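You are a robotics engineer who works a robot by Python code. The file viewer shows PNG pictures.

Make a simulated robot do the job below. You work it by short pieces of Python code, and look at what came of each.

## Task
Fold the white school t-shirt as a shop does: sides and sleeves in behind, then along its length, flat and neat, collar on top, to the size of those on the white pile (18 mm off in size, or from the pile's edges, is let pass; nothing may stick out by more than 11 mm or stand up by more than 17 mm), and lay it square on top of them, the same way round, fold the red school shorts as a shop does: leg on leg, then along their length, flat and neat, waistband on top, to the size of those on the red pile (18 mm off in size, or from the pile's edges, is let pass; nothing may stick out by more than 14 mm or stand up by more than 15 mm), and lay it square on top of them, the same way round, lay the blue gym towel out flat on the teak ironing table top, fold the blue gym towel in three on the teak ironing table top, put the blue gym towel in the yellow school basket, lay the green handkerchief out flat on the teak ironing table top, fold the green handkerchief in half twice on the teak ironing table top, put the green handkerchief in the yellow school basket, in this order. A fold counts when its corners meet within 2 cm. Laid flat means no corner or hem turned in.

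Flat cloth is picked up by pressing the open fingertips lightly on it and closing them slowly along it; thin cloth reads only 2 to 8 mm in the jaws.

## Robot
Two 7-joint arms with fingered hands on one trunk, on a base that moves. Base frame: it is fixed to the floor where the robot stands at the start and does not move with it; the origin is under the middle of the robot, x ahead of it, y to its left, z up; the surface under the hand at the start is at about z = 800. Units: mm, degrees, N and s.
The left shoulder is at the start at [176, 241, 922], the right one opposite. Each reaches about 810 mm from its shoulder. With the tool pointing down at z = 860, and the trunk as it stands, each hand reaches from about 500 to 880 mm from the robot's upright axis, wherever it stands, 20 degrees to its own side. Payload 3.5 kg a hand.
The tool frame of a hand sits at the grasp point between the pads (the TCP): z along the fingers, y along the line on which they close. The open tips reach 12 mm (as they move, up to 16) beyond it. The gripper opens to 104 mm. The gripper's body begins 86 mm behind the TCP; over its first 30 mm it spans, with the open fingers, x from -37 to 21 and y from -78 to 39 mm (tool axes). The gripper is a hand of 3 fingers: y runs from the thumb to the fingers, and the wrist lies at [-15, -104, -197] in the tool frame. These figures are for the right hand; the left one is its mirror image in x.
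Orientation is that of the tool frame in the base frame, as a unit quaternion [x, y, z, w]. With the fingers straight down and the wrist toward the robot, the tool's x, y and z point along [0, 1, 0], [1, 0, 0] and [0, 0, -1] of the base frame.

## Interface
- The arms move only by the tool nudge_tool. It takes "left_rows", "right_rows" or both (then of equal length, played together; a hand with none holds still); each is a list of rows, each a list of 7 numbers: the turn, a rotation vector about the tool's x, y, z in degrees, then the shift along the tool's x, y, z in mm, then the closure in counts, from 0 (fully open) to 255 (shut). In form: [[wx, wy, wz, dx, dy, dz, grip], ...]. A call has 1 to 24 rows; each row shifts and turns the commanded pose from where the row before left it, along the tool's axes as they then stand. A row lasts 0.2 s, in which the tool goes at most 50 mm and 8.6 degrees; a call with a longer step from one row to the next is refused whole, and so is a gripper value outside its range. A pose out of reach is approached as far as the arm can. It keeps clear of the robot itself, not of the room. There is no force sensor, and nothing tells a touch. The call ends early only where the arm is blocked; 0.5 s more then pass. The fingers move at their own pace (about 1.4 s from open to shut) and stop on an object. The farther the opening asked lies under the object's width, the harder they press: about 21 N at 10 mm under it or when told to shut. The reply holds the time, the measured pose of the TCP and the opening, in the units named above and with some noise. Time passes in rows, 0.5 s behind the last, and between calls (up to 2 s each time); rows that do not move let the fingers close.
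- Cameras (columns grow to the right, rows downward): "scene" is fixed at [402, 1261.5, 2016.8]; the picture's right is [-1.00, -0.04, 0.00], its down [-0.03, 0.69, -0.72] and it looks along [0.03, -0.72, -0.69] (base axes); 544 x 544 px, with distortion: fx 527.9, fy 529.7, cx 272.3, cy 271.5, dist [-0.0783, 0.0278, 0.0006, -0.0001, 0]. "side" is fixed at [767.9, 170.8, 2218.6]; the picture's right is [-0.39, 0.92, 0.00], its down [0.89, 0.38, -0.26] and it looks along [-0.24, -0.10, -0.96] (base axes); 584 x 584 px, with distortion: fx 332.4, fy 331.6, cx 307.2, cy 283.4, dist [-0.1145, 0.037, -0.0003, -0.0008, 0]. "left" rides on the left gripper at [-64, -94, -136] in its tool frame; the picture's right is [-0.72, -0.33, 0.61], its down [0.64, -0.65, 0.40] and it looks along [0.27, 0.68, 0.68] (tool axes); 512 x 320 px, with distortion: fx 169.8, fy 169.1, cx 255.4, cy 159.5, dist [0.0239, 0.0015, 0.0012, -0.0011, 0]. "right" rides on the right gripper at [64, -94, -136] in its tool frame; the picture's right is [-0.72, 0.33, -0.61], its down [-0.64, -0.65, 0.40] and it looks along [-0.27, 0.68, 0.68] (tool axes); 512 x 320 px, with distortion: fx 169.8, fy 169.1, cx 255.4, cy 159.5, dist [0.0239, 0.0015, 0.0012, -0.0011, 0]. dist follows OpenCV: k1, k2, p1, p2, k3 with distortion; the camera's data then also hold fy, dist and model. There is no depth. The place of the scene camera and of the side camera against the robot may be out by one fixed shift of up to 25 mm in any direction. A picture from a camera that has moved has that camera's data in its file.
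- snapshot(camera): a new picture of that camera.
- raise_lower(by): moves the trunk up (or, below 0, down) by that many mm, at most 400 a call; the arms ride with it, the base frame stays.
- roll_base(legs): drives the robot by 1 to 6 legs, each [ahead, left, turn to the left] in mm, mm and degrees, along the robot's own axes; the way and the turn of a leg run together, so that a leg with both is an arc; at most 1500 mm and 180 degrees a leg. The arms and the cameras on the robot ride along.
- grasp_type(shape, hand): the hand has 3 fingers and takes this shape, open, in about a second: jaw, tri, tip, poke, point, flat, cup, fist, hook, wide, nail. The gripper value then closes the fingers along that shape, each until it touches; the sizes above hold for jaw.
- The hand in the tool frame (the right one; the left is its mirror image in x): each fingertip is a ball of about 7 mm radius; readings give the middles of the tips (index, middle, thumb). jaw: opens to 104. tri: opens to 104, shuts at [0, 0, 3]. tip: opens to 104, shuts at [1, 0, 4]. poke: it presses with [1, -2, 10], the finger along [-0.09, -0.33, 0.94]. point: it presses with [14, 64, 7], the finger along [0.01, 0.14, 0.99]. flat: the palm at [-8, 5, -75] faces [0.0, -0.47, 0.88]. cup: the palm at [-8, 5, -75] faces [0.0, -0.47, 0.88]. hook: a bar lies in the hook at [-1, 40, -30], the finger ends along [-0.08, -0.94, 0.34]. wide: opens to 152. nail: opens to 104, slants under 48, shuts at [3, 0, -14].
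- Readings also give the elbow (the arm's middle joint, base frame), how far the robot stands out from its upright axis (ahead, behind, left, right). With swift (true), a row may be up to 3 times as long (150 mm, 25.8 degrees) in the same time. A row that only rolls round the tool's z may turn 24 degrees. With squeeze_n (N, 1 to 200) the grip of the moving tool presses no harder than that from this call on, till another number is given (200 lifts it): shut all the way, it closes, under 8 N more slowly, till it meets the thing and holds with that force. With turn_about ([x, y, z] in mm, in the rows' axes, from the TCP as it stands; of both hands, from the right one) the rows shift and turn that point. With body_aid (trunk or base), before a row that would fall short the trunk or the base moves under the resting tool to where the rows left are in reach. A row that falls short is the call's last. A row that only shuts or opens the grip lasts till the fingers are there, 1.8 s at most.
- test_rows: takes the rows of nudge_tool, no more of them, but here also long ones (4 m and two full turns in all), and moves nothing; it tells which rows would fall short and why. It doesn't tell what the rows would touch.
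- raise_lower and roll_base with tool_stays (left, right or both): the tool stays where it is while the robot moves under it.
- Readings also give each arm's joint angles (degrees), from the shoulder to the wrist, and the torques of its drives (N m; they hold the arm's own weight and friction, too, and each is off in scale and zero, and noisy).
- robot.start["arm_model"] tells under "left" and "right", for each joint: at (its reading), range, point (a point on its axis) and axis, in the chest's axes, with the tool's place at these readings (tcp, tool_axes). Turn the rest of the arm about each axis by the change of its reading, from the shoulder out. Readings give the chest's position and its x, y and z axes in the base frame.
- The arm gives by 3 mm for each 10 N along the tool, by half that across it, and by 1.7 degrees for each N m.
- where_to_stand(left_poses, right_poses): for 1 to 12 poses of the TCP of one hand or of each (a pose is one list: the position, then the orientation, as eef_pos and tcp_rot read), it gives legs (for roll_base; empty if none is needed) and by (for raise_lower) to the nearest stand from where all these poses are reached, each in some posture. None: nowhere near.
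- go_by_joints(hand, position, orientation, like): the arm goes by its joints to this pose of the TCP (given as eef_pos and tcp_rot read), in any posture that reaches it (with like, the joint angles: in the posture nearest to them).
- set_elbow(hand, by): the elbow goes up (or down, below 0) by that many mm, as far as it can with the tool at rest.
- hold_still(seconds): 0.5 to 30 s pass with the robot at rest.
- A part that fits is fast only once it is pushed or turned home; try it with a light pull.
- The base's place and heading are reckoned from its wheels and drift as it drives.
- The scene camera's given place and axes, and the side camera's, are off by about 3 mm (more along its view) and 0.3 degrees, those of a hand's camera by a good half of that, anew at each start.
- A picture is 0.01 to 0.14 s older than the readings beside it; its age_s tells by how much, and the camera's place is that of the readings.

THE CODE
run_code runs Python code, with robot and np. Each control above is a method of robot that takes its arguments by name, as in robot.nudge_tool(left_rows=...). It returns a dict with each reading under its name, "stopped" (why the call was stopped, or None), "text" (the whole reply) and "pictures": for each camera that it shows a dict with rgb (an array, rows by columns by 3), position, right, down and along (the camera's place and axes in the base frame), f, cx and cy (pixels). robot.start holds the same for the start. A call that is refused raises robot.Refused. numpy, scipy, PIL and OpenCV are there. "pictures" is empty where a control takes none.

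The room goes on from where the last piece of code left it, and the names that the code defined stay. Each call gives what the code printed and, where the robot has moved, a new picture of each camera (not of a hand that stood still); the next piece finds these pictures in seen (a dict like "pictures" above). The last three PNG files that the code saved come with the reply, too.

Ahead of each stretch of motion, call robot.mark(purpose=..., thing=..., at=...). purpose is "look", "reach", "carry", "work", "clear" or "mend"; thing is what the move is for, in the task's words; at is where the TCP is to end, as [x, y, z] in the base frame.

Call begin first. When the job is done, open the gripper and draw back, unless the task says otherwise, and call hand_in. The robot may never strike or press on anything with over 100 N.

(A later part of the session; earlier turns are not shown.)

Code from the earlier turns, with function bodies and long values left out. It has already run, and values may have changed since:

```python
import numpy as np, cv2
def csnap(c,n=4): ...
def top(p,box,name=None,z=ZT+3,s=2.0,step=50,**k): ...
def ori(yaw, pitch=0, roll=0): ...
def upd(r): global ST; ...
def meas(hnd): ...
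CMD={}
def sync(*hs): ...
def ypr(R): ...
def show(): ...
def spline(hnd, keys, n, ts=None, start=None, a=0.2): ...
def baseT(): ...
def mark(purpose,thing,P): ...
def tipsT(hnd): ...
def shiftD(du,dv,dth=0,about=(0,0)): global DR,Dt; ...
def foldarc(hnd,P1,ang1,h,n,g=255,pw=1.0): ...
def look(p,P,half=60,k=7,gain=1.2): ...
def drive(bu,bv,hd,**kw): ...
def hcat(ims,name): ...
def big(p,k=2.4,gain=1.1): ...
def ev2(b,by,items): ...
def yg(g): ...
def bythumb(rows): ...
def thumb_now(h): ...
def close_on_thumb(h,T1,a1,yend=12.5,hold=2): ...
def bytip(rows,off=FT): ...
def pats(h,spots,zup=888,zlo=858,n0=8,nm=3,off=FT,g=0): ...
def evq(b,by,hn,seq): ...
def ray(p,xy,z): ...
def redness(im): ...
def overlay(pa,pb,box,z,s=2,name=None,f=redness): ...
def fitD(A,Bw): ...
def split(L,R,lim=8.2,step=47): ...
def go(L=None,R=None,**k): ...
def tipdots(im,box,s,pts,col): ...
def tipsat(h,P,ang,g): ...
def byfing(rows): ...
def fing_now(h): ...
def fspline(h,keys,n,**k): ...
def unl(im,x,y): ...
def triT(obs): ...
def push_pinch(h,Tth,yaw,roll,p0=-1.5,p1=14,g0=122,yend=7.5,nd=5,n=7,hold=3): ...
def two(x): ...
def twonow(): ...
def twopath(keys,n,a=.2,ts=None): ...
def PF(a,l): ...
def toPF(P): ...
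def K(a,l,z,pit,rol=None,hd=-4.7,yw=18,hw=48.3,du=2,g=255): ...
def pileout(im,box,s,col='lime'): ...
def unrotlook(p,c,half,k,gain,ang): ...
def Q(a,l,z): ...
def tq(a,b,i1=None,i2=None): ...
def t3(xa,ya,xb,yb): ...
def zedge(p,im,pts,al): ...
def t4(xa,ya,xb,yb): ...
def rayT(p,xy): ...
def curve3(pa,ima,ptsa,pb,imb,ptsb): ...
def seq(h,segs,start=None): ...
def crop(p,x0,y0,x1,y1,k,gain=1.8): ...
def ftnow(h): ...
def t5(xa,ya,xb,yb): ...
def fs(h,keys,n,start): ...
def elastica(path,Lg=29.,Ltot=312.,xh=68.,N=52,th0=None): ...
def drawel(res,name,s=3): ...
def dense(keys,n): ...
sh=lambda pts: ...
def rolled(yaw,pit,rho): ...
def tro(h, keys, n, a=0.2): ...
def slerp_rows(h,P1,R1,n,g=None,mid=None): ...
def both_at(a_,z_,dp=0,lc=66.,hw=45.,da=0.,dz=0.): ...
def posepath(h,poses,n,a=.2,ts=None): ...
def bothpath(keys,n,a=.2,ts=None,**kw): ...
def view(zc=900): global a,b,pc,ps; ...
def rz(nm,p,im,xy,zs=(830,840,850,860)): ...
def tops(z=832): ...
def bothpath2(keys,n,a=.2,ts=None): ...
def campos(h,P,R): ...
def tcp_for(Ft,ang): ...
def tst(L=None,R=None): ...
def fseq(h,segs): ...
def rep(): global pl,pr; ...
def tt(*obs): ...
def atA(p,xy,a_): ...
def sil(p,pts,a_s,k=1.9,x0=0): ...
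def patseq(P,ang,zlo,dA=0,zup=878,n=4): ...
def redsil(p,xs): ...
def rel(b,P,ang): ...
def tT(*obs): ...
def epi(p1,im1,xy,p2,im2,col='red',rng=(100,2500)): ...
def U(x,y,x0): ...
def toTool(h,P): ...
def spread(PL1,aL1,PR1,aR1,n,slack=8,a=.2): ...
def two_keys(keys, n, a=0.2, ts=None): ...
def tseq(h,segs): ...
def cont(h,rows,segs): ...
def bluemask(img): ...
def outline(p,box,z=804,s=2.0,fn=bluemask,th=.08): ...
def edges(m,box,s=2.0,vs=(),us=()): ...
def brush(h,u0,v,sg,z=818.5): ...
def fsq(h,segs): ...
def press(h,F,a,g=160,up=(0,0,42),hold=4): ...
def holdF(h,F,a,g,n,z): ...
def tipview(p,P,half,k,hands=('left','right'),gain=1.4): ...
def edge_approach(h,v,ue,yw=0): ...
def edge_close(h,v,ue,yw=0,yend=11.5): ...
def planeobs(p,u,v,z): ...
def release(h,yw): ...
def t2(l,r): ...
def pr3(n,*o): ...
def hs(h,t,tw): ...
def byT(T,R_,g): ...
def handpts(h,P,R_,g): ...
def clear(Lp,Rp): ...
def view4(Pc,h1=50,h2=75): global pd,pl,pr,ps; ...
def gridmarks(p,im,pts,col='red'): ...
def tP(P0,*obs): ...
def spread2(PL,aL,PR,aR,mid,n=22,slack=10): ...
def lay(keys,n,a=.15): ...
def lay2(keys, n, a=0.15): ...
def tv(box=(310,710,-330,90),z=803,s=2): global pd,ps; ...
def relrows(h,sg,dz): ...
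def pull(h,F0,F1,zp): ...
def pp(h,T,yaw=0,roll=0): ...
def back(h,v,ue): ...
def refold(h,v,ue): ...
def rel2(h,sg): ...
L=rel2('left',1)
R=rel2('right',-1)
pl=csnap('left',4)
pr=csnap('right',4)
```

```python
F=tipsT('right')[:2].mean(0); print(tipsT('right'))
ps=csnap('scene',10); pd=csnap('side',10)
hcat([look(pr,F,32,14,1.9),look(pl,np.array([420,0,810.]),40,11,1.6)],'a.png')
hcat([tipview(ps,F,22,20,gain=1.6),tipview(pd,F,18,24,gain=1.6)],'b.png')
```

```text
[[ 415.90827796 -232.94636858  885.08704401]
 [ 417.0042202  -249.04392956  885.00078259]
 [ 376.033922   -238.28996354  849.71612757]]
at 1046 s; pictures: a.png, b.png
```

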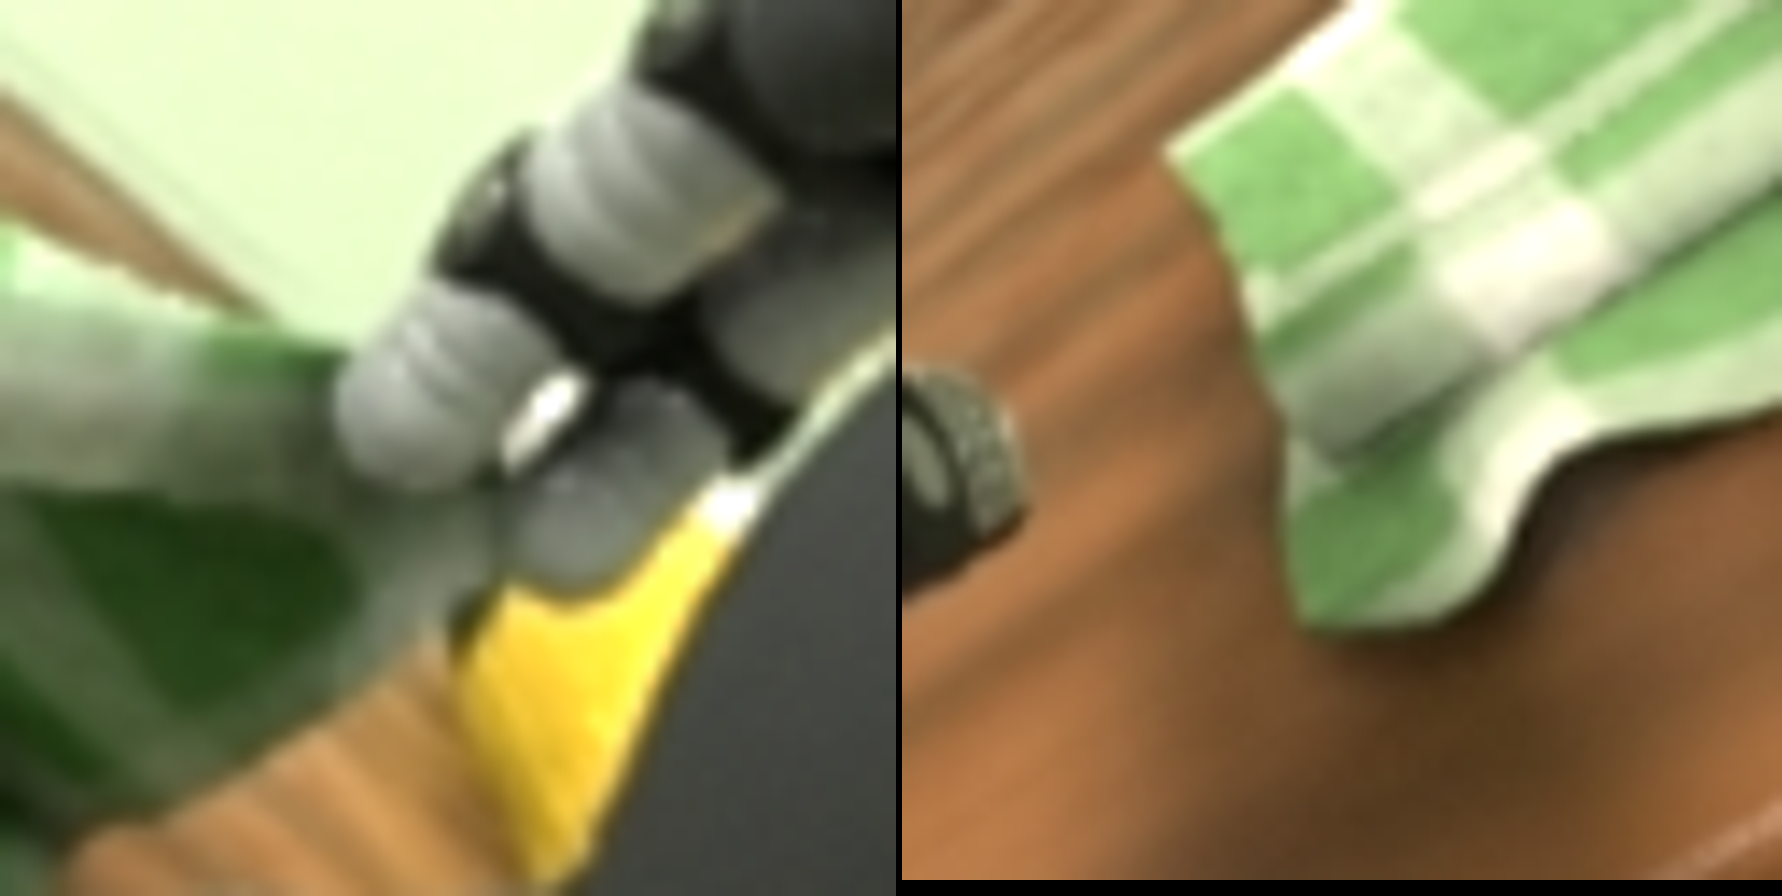

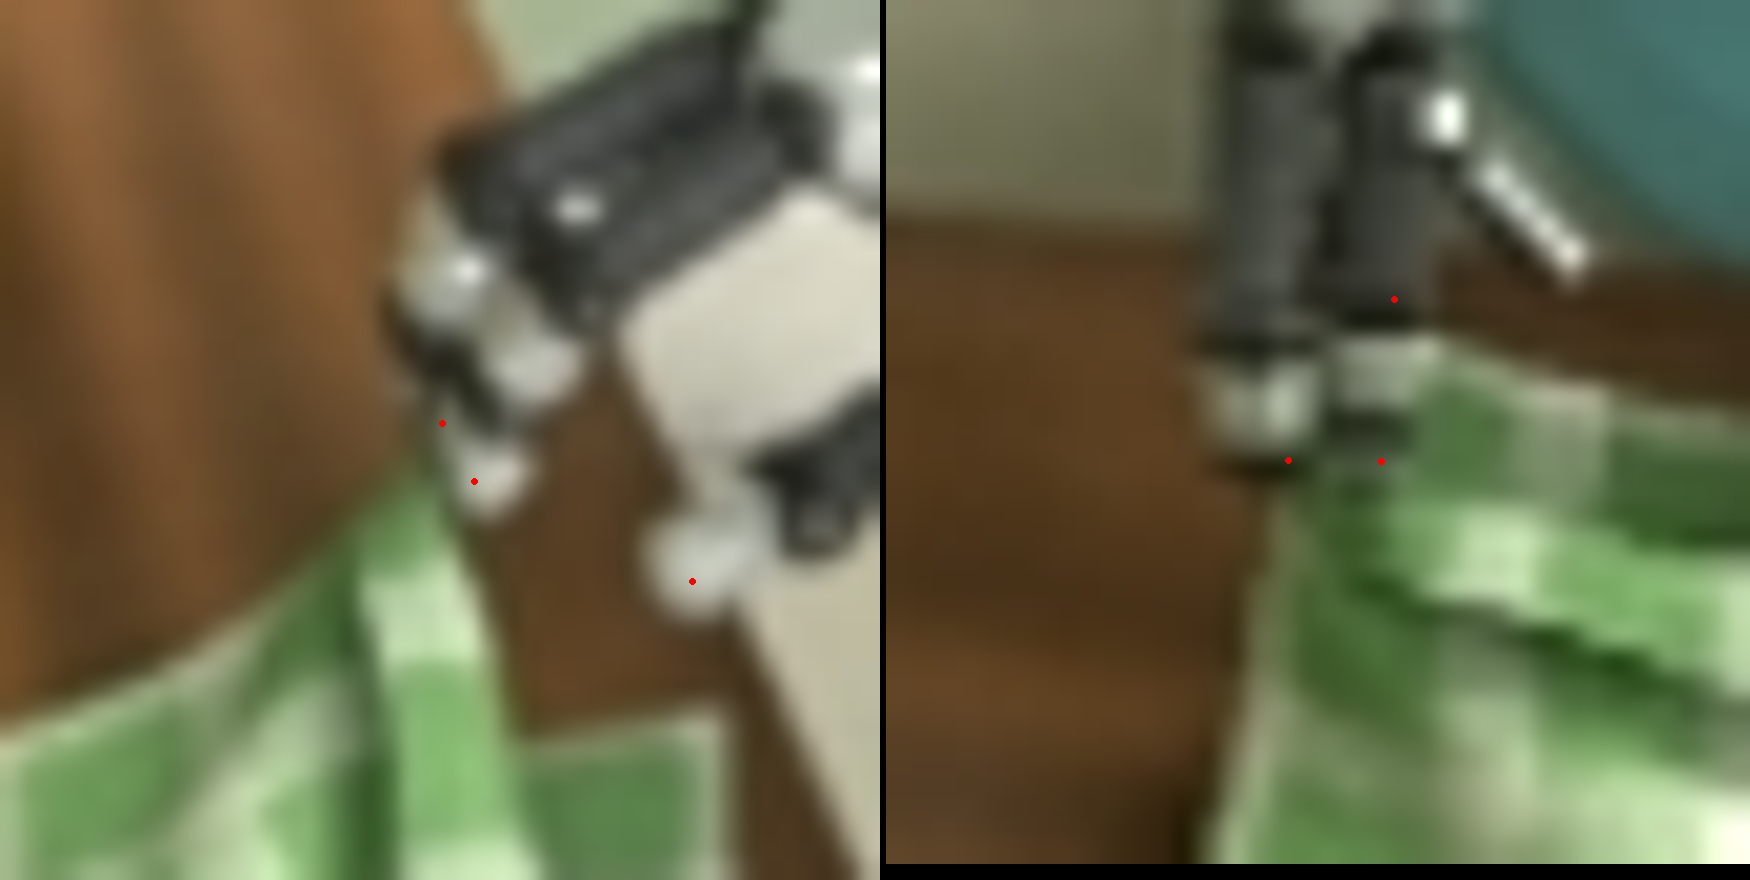

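```python
b=tuple(np.round(baseT(),1))
aRr=(0,22,32); aLp=(0,-8,-35)
FR=np.array([398,-243,834.]); FL=np.array([445,-185,811.])
rp=byfing([(FR,ori(*aRr),160)])[0]; lp=byfing([(FL,ori(*aLp),160)])[0]
print(np.round(rp[0]),np.round(lp[0]),clear(lp,rp),np.round(tipsat('left',lp[0],aLp,160)),np.round(tipsat('right',rp[0],aRr,160)))
for by in (230,290,330):
    ev2(b,by,[('right',rp[0],aRr),('right',rp[0]+[0,-40,45],aRr),('left',lp[0],aLp)])
```

```text
[ 372. -239.  828.] [ 419. -181.  817.] (44, np.int64(6), np.int64(0)) [[ 445. -190.  814.]
 [ 445. -176.  804.]
 [ 391. -180.  818.]] [[ 398. -238.  837.]
 [ 398. -252.  828.]
 [ 348. -232.  817.]]
(np.float64(-11.5), np.float64(-119.1), np.float64(-0.1)) 230  | r e0 q[13, 53, -58, 140, -29, -58, 105] | r e24 q[-20, 16, -2, 142, 22, -45, 30] | l e0 q[60, 26, -82, 113, 24, -60, 100]
(np.float64(-11.5), np.float64(-119.1), np.float64(-0.1)) 290  | r e0 q[0, 43, -47, 125, -30, -44, 100] | r e0 q[6, 58, -51, 134, -26, -47, 109] | l e0 q[50, 23, -81, 99, 22, -49, 94]
(np.float64(-11.5), np.float64(-119.1), np.float64(-0.1)) 330  | r e0 q[-7, 35, -40, 114, -30, -33, 94] | r e0 q[-3, 49, -42, 124, -25, -38, 102] | l e0 q[45, 20, -81, 88, 22, -41, 90]
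at 1046 s; pictures: none, as the robot has not moved
```

```python
import inspect
show()
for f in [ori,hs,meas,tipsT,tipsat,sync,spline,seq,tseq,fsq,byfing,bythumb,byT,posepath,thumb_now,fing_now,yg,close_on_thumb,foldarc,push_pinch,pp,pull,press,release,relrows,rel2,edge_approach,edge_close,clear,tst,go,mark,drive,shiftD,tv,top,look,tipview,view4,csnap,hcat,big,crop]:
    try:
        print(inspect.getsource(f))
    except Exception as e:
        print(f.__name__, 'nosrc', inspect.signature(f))
```

```text
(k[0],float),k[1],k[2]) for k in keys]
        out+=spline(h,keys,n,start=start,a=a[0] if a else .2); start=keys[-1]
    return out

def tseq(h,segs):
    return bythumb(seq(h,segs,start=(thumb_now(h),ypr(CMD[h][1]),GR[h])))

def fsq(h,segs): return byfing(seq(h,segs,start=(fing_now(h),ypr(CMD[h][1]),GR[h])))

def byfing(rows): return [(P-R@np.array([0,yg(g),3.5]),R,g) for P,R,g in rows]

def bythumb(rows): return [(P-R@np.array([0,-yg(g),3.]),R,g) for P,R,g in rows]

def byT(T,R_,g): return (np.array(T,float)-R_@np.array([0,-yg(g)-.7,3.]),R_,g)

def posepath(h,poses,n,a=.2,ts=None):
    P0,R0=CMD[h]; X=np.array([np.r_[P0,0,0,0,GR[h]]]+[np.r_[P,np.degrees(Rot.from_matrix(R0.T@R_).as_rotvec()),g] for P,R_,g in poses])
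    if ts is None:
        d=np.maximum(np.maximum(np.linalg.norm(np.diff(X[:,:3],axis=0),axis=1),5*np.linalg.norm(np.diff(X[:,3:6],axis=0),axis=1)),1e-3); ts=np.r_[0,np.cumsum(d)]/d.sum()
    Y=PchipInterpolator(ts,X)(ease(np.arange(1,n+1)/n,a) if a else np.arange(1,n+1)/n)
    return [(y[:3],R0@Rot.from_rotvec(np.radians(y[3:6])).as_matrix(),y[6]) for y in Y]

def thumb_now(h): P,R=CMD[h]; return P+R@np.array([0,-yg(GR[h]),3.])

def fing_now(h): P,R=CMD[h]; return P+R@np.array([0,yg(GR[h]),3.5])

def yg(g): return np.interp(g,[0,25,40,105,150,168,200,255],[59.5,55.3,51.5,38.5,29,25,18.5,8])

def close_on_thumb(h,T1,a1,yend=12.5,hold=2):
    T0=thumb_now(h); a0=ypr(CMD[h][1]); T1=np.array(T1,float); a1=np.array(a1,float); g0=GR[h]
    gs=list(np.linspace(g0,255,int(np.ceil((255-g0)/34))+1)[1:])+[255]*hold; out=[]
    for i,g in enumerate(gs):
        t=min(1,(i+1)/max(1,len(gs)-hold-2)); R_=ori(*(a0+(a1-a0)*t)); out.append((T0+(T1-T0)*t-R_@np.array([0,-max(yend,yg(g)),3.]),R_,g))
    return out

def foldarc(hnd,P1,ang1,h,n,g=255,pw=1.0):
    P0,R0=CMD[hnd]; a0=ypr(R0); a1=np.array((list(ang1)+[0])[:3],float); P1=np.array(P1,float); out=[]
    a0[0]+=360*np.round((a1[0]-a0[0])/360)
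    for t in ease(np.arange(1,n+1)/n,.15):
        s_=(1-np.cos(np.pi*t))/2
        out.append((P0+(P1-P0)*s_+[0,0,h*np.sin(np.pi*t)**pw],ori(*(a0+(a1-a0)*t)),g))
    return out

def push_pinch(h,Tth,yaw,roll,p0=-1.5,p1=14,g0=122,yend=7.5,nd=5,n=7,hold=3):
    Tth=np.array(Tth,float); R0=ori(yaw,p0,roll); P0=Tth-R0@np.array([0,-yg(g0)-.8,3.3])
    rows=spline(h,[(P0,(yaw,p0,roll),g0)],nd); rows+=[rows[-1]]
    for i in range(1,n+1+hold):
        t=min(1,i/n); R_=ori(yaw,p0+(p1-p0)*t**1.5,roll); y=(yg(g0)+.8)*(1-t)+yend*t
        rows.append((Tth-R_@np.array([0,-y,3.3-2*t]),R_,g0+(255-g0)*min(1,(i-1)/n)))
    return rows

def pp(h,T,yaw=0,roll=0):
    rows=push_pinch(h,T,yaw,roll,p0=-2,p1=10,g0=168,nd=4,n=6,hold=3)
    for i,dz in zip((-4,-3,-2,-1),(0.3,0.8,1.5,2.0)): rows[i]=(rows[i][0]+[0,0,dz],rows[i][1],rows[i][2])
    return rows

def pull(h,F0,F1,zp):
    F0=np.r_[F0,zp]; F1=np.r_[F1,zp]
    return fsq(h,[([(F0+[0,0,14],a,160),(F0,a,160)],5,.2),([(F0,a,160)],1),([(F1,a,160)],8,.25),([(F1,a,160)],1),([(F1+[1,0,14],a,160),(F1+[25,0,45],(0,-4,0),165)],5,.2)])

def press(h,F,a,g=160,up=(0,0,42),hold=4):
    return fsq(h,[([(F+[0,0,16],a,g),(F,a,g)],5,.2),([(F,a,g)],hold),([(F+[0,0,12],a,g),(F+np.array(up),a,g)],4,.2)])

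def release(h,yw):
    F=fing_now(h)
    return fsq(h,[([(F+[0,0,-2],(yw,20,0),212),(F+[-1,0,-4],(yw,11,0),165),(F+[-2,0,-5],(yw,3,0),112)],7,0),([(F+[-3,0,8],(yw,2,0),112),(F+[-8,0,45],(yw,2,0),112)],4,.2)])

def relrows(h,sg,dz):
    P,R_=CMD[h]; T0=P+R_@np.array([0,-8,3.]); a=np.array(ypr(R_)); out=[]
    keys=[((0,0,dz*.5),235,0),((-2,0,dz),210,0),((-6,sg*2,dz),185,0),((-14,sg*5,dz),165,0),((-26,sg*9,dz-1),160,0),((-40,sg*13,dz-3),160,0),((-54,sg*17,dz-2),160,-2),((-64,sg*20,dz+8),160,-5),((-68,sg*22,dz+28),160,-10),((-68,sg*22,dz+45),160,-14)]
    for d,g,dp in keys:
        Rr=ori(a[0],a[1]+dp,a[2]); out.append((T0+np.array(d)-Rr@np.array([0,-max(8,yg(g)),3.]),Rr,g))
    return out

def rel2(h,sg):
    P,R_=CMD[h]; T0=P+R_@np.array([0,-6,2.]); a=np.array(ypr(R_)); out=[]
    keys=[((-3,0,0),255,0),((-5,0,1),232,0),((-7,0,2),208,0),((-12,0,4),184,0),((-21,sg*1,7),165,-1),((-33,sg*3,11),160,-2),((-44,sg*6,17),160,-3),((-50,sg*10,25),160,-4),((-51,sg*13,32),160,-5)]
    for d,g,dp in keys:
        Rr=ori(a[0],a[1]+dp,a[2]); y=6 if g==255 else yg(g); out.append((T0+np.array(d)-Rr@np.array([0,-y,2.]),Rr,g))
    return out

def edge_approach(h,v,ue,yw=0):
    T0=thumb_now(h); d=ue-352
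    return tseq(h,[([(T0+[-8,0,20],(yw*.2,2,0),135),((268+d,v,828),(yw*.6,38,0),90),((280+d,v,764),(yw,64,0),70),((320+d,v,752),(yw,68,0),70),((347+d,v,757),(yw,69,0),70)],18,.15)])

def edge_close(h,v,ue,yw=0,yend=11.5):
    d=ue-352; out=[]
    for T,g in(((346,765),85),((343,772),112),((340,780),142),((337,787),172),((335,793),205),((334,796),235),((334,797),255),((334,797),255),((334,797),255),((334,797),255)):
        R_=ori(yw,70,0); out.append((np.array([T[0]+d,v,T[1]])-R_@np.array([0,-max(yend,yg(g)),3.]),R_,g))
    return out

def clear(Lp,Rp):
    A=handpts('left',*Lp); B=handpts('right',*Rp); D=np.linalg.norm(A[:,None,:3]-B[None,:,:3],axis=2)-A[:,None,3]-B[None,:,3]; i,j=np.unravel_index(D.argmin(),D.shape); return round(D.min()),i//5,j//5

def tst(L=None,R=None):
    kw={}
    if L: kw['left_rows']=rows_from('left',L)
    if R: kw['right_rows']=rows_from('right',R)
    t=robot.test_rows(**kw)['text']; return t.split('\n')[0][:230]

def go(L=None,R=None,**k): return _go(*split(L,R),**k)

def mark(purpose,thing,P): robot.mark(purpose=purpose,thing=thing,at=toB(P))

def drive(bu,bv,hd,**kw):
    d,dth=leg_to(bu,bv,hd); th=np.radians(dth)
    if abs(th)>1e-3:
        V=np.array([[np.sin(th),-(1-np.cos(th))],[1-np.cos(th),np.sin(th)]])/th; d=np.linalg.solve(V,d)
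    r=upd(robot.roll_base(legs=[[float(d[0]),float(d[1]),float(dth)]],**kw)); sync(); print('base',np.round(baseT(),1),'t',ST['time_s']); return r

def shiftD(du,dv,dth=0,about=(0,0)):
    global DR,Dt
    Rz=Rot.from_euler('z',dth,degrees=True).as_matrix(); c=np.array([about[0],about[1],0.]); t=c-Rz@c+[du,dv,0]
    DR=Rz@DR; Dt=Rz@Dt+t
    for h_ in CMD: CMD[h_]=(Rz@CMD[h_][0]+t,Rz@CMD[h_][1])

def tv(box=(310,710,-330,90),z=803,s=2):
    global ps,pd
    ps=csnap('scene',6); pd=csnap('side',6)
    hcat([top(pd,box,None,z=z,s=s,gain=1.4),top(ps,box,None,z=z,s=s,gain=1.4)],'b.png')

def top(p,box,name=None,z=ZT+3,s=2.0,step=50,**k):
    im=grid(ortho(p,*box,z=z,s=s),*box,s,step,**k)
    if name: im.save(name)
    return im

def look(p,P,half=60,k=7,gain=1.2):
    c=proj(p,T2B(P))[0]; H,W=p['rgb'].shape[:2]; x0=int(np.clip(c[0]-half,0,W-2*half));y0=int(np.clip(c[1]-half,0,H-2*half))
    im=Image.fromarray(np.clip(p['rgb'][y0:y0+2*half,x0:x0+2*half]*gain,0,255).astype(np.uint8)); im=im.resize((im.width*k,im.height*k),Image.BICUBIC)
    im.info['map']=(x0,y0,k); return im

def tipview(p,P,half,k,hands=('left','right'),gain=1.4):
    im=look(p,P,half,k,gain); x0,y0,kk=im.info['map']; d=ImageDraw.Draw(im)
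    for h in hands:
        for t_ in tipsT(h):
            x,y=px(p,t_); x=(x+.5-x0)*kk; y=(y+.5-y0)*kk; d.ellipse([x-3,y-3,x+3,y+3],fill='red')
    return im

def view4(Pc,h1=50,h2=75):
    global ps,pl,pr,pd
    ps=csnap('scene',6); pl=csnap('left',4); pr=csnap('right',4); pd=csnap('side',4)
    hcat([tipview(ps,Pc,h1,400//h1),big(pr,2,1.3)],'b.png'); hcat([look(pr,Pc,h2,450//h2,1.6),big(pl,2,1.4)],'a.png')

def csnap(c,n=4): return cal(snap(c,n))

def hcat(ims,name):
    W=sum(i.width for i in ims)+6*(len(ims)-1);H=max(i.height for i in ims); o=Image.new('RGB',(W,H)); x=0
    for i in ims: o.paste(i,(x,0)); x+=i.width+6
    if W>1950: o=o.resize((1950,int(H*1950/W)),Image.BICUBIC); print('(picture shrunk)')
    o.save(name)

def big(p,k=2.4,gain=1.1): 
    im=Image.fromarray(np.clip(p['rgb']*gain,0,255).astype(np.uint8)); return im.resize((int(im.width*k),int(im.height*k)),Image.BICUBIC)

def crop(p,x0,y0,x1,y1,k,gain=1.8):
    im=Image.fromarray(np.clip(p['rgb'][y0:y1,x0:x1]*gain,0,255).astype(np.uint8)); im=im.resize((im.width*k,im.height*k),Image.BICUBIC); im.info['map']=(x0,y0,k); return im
at 1046 s; pictures: none, as the robot has not moved
```

```python
show()
view4((417,-241,860),50,75)
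ps=csnap('scene',6); pd=csnap('side',6)
hcat([top(pd,(330,570,-330,70),None,z=803,s=2.2,gain=1.4),top(ps,(330,570,-330,70),None,z=803,s=2.2,gain=1.4)],'c.png')
```

```text
left P [392.3  18.1 872.6] ypr [-0.5 42.7  0.1] w 38.4 meas-cmd [-0.4  0.1  0.7] tips [[-5.7, 25.7, 3.9], [11.4, 25.3, 3.6], [0.6, -26.5, 3.6]] tipz [880.2 880.1 845. ]
     q [-2.4, 32.6, -48.0, 140.1, -57.1, -63.9, 64.9] tau [0.71, 1.84, 2.08, 5.13, -0.87, 0.39, 0.13]
right P [ 394.2 -238.6  870.3] ypr [ 0.1 43.  -0.1] w 38.9 meas-cmd [ 2.5  0.4 -0.6] tips [[5.6, 26.0, 4.0], [-10.5, 26.7, 4.8], [0.4, -27.3, 2.7]] tipz [878.1 878.  842.7]
     q [5.8, 32.3, -57.1, 137.4, -58.2, -70.4, 67.5] tau [4.46, 0.91, 0.71, 6.93, -0.57, 0.4, 0.12]
at 1046 s; pictures: b.png, a.png, c.png
```

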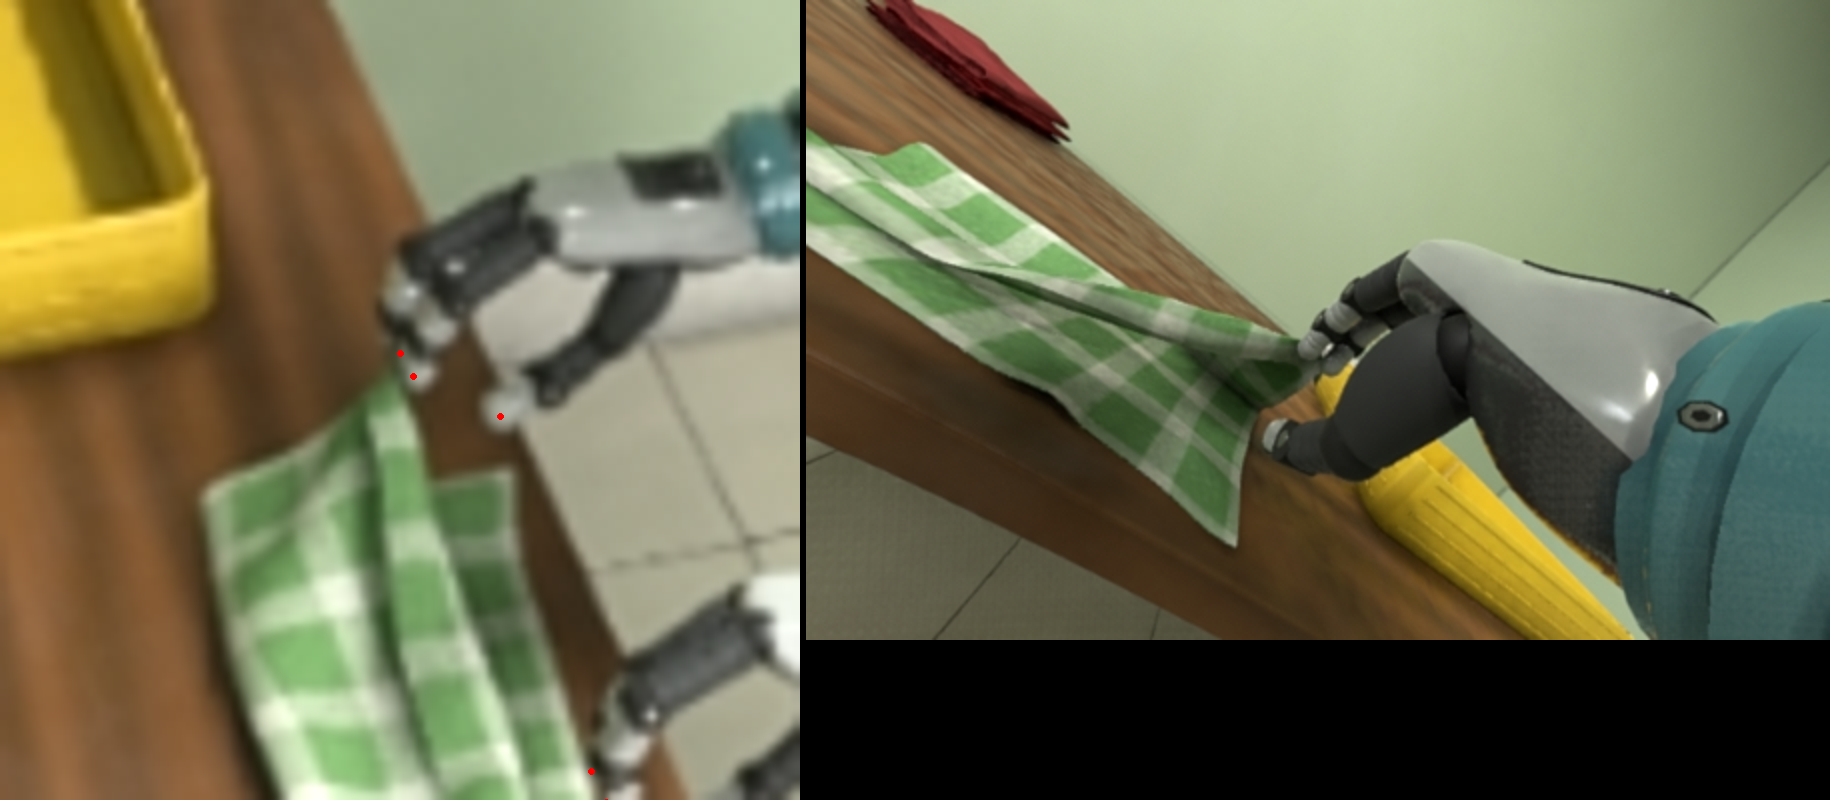

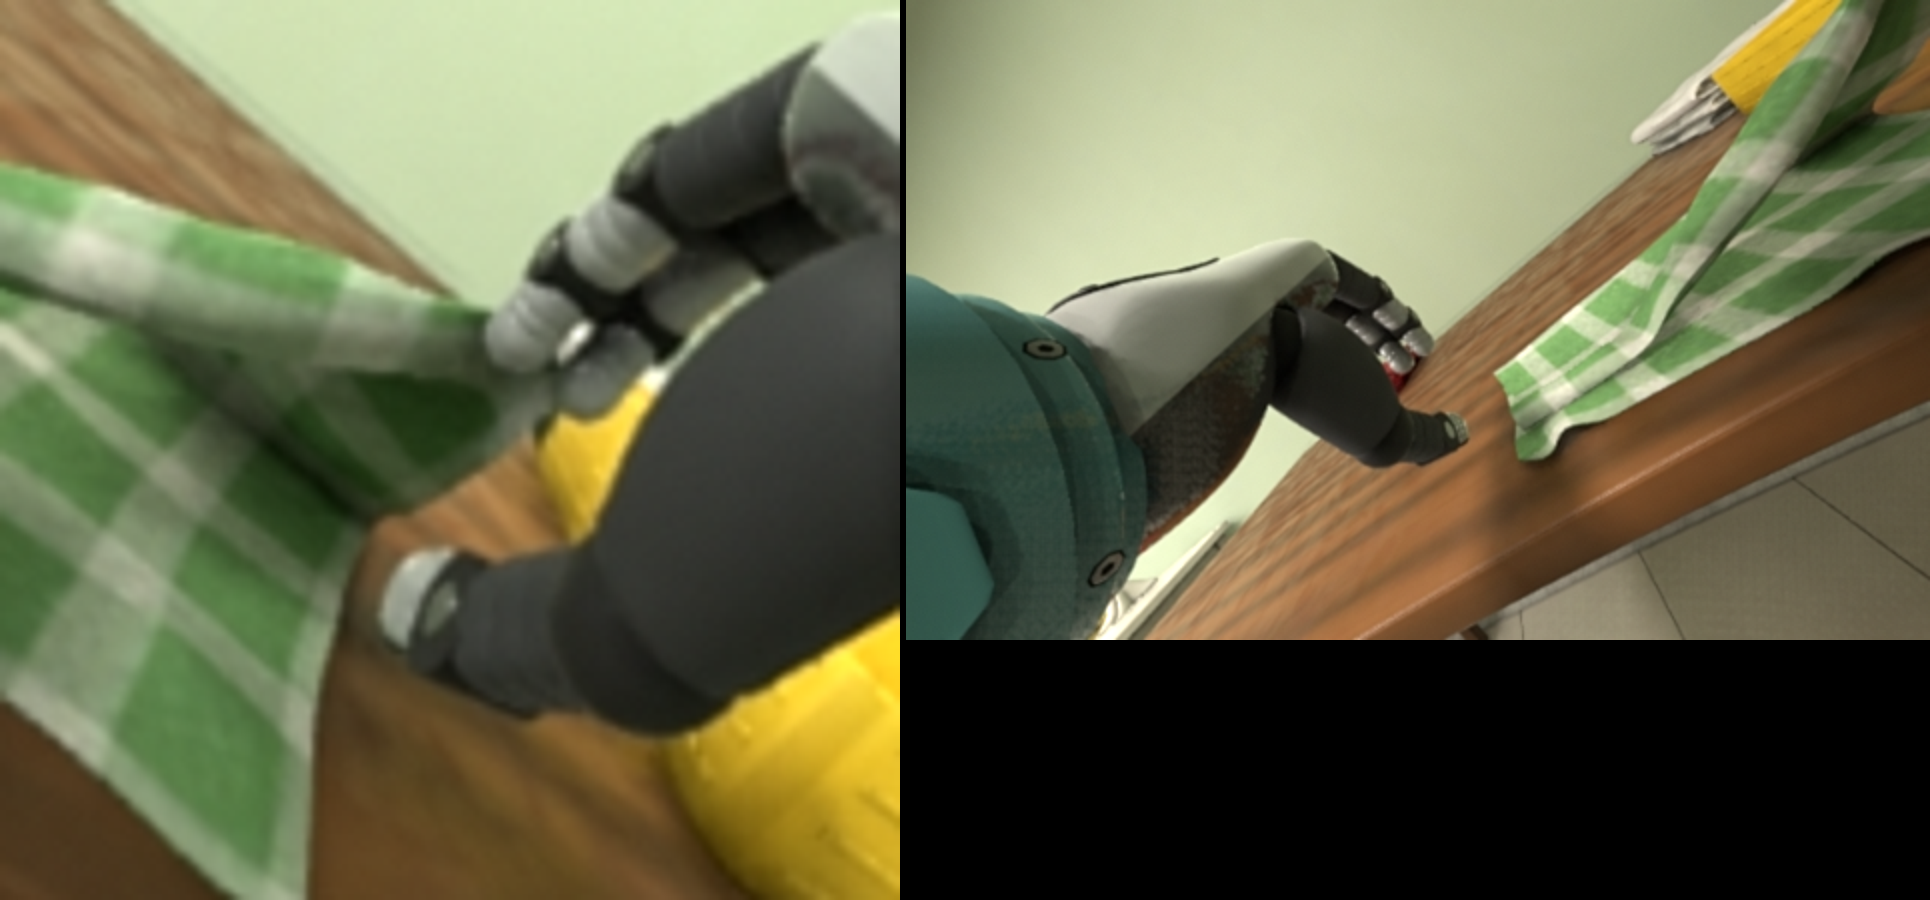

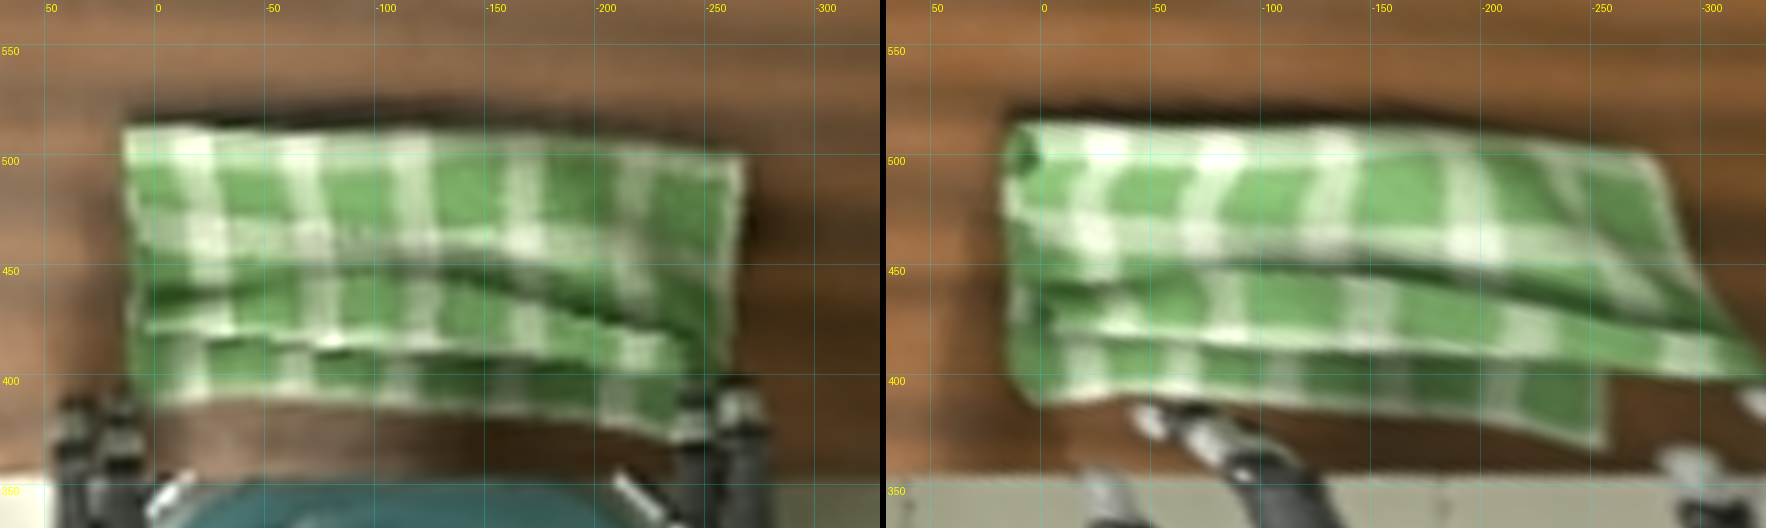

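```python
print(FR,FL)
mark('mend','green handkerchief',(445,-185,811))
r=upd(robot.raise_lower(by=60,tool_stays='both')); print(r['stopped']); sync(); show()
FR=np.array([398,-243,834.]); FL=np.array([445,-185,811.]); aR=(0,22,32); aL=(0,-8,-35)
Rr=fsq('right',[([(FR,aR,160)],10,.25),([(FR,aR,160)],6)])
F0=fing_now('left'); print(F0, fing_now('right'))
Ll=fsq('left',[([((F0+FL)/2+[0,0,22],(0,14,-16),160),(FL+[0,6,26],aL,160),(FL,aL,160)],16,.2)])
print(tst(Ll,Rr)); print([clear(a_,b_)[0] for a_,b_ in zip(Ll,Rr)])
print([np.round(tipsat('left',p[0],ypr(p[1]),p[2])[2]).tolist() for p in Ll[::3]])
```

```text
[ 398. -243.  834.] [ 445. -185.  811.]
None
left P [393.3  18.7 872.3] ypr [-0.5 42.8  0.2] w 38.4 meas-cmd [0. 0. 0.] tips [[-5.7, 25.7, 3.9], [11.4, 25.3, 3.6], [0.6, -26.5, 3.6]] tipz [879.9 879.9 844.7]
     q [-3.7, 32.3, -48.8, 126.3, -62.8, -58.0, 77.9] tau [0.98, 1.84, 2.31, 5.19, -0.78, 0.24, 0.1]
right P [ 394.2 -238.7  870. ] ypr [ 0.1 43.  -0.2] w 38.9 meas-cmd [0. 0. 0.] tips [[5.6, 26.0, 4.0], [-10.5, 26.7, 4.8], [0.4, -27.3, 2.7]] tipz [877.8 877.7 842.4]
     q [4.2, 32.3, -58.1, 123.8, -62.7, -64.6, 80.3] tau [3.87, 0.29, 1.0, 6.37, -0.63, 0.23, 0.22]
[415.31134864  18.43773822 887.92297345] [ 416.20130744 -238.6576011   885.71527637]
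every row is in reach
[85, 80, 74, 69, 68, 71, 77, 85, 94, 98, 81, 64, 51, 44, 43, 44]
[[375.0, 16.0, 852.0], [374.0, -22.0, 856.0], [376.0, -72.0, 859.0], [383.0, -126.0, 861.0], [391.0, -171.0, 848.0], [391.0, -180.0, 818.0]]
at 1048 s; pictures: scene, side
```

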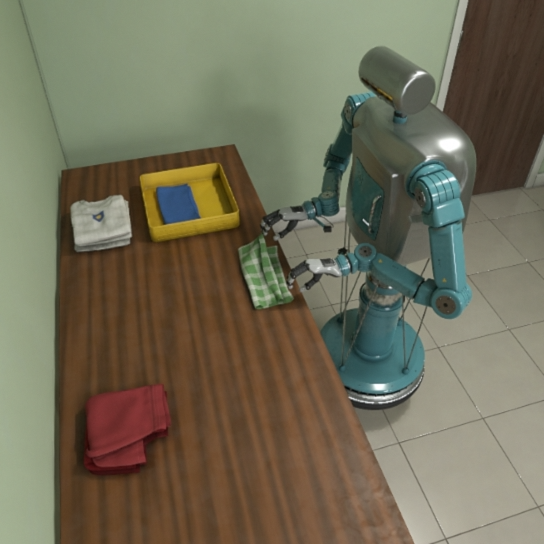

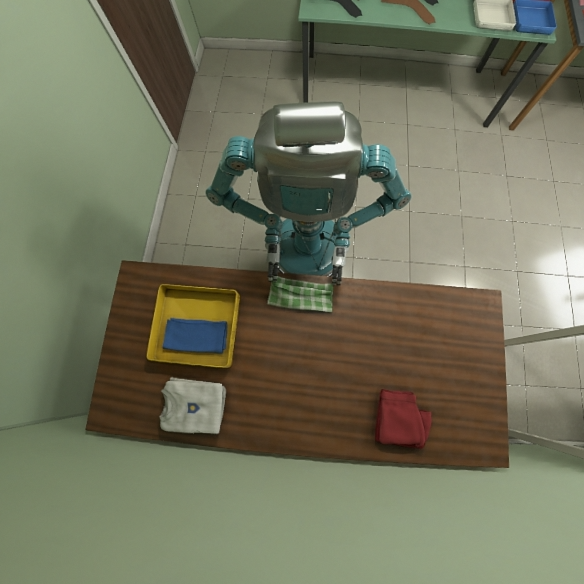

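```python
go(Ll,Rr); show()
view4((417,-231,820),50,75)
hcat([top(pd,(330,570,-330,70),None,z=803,s=2.2,gain=1.4),top(ps,(330,570,-330,70),None,z=803,s=2.2,gain=1.4)],'c.png')
```

```text
left P [ 420.2 -181.1  819.6] ypr [  0.2  -7.7 -35.1] w 39.1 meas-cmd [ 1.3 -0.3  2.7] tips [[-5.7, 25.7, 3.9], [11.2, 24.8, 3.6], [0.6, -26.5, 3.6]] tipz [809.9 800.5 812.2]
     q [25.7, 12.8, -49.7, 101.9, 17.1, -59.8, 63.7] tau [4.7, -0.46, 2.32, 3.2, -0.07, -0.03, -0.08]
right P [ 371.5 -239.8  829. ] ypr [-0.  22.2 32. ] w 38.9 meas-cmd [-0.4 -0.4  0.8] tips [[5.6, 26.0, 4.0], [-10.5, 26.7, 4.8], [0.4, -27.3, 2.7]] tipz [830.2 821.2 811.3]
     q [1.2, 44.7, -49.4, 125.7, -34.0, -44.4, 103.6] tau [4.28, 2.53, 1.44, 6.17, -0.47, 0.45, 0.15]
at 1051 s; pictures: scene, right, left, side, b.png, a.png, c.png
```

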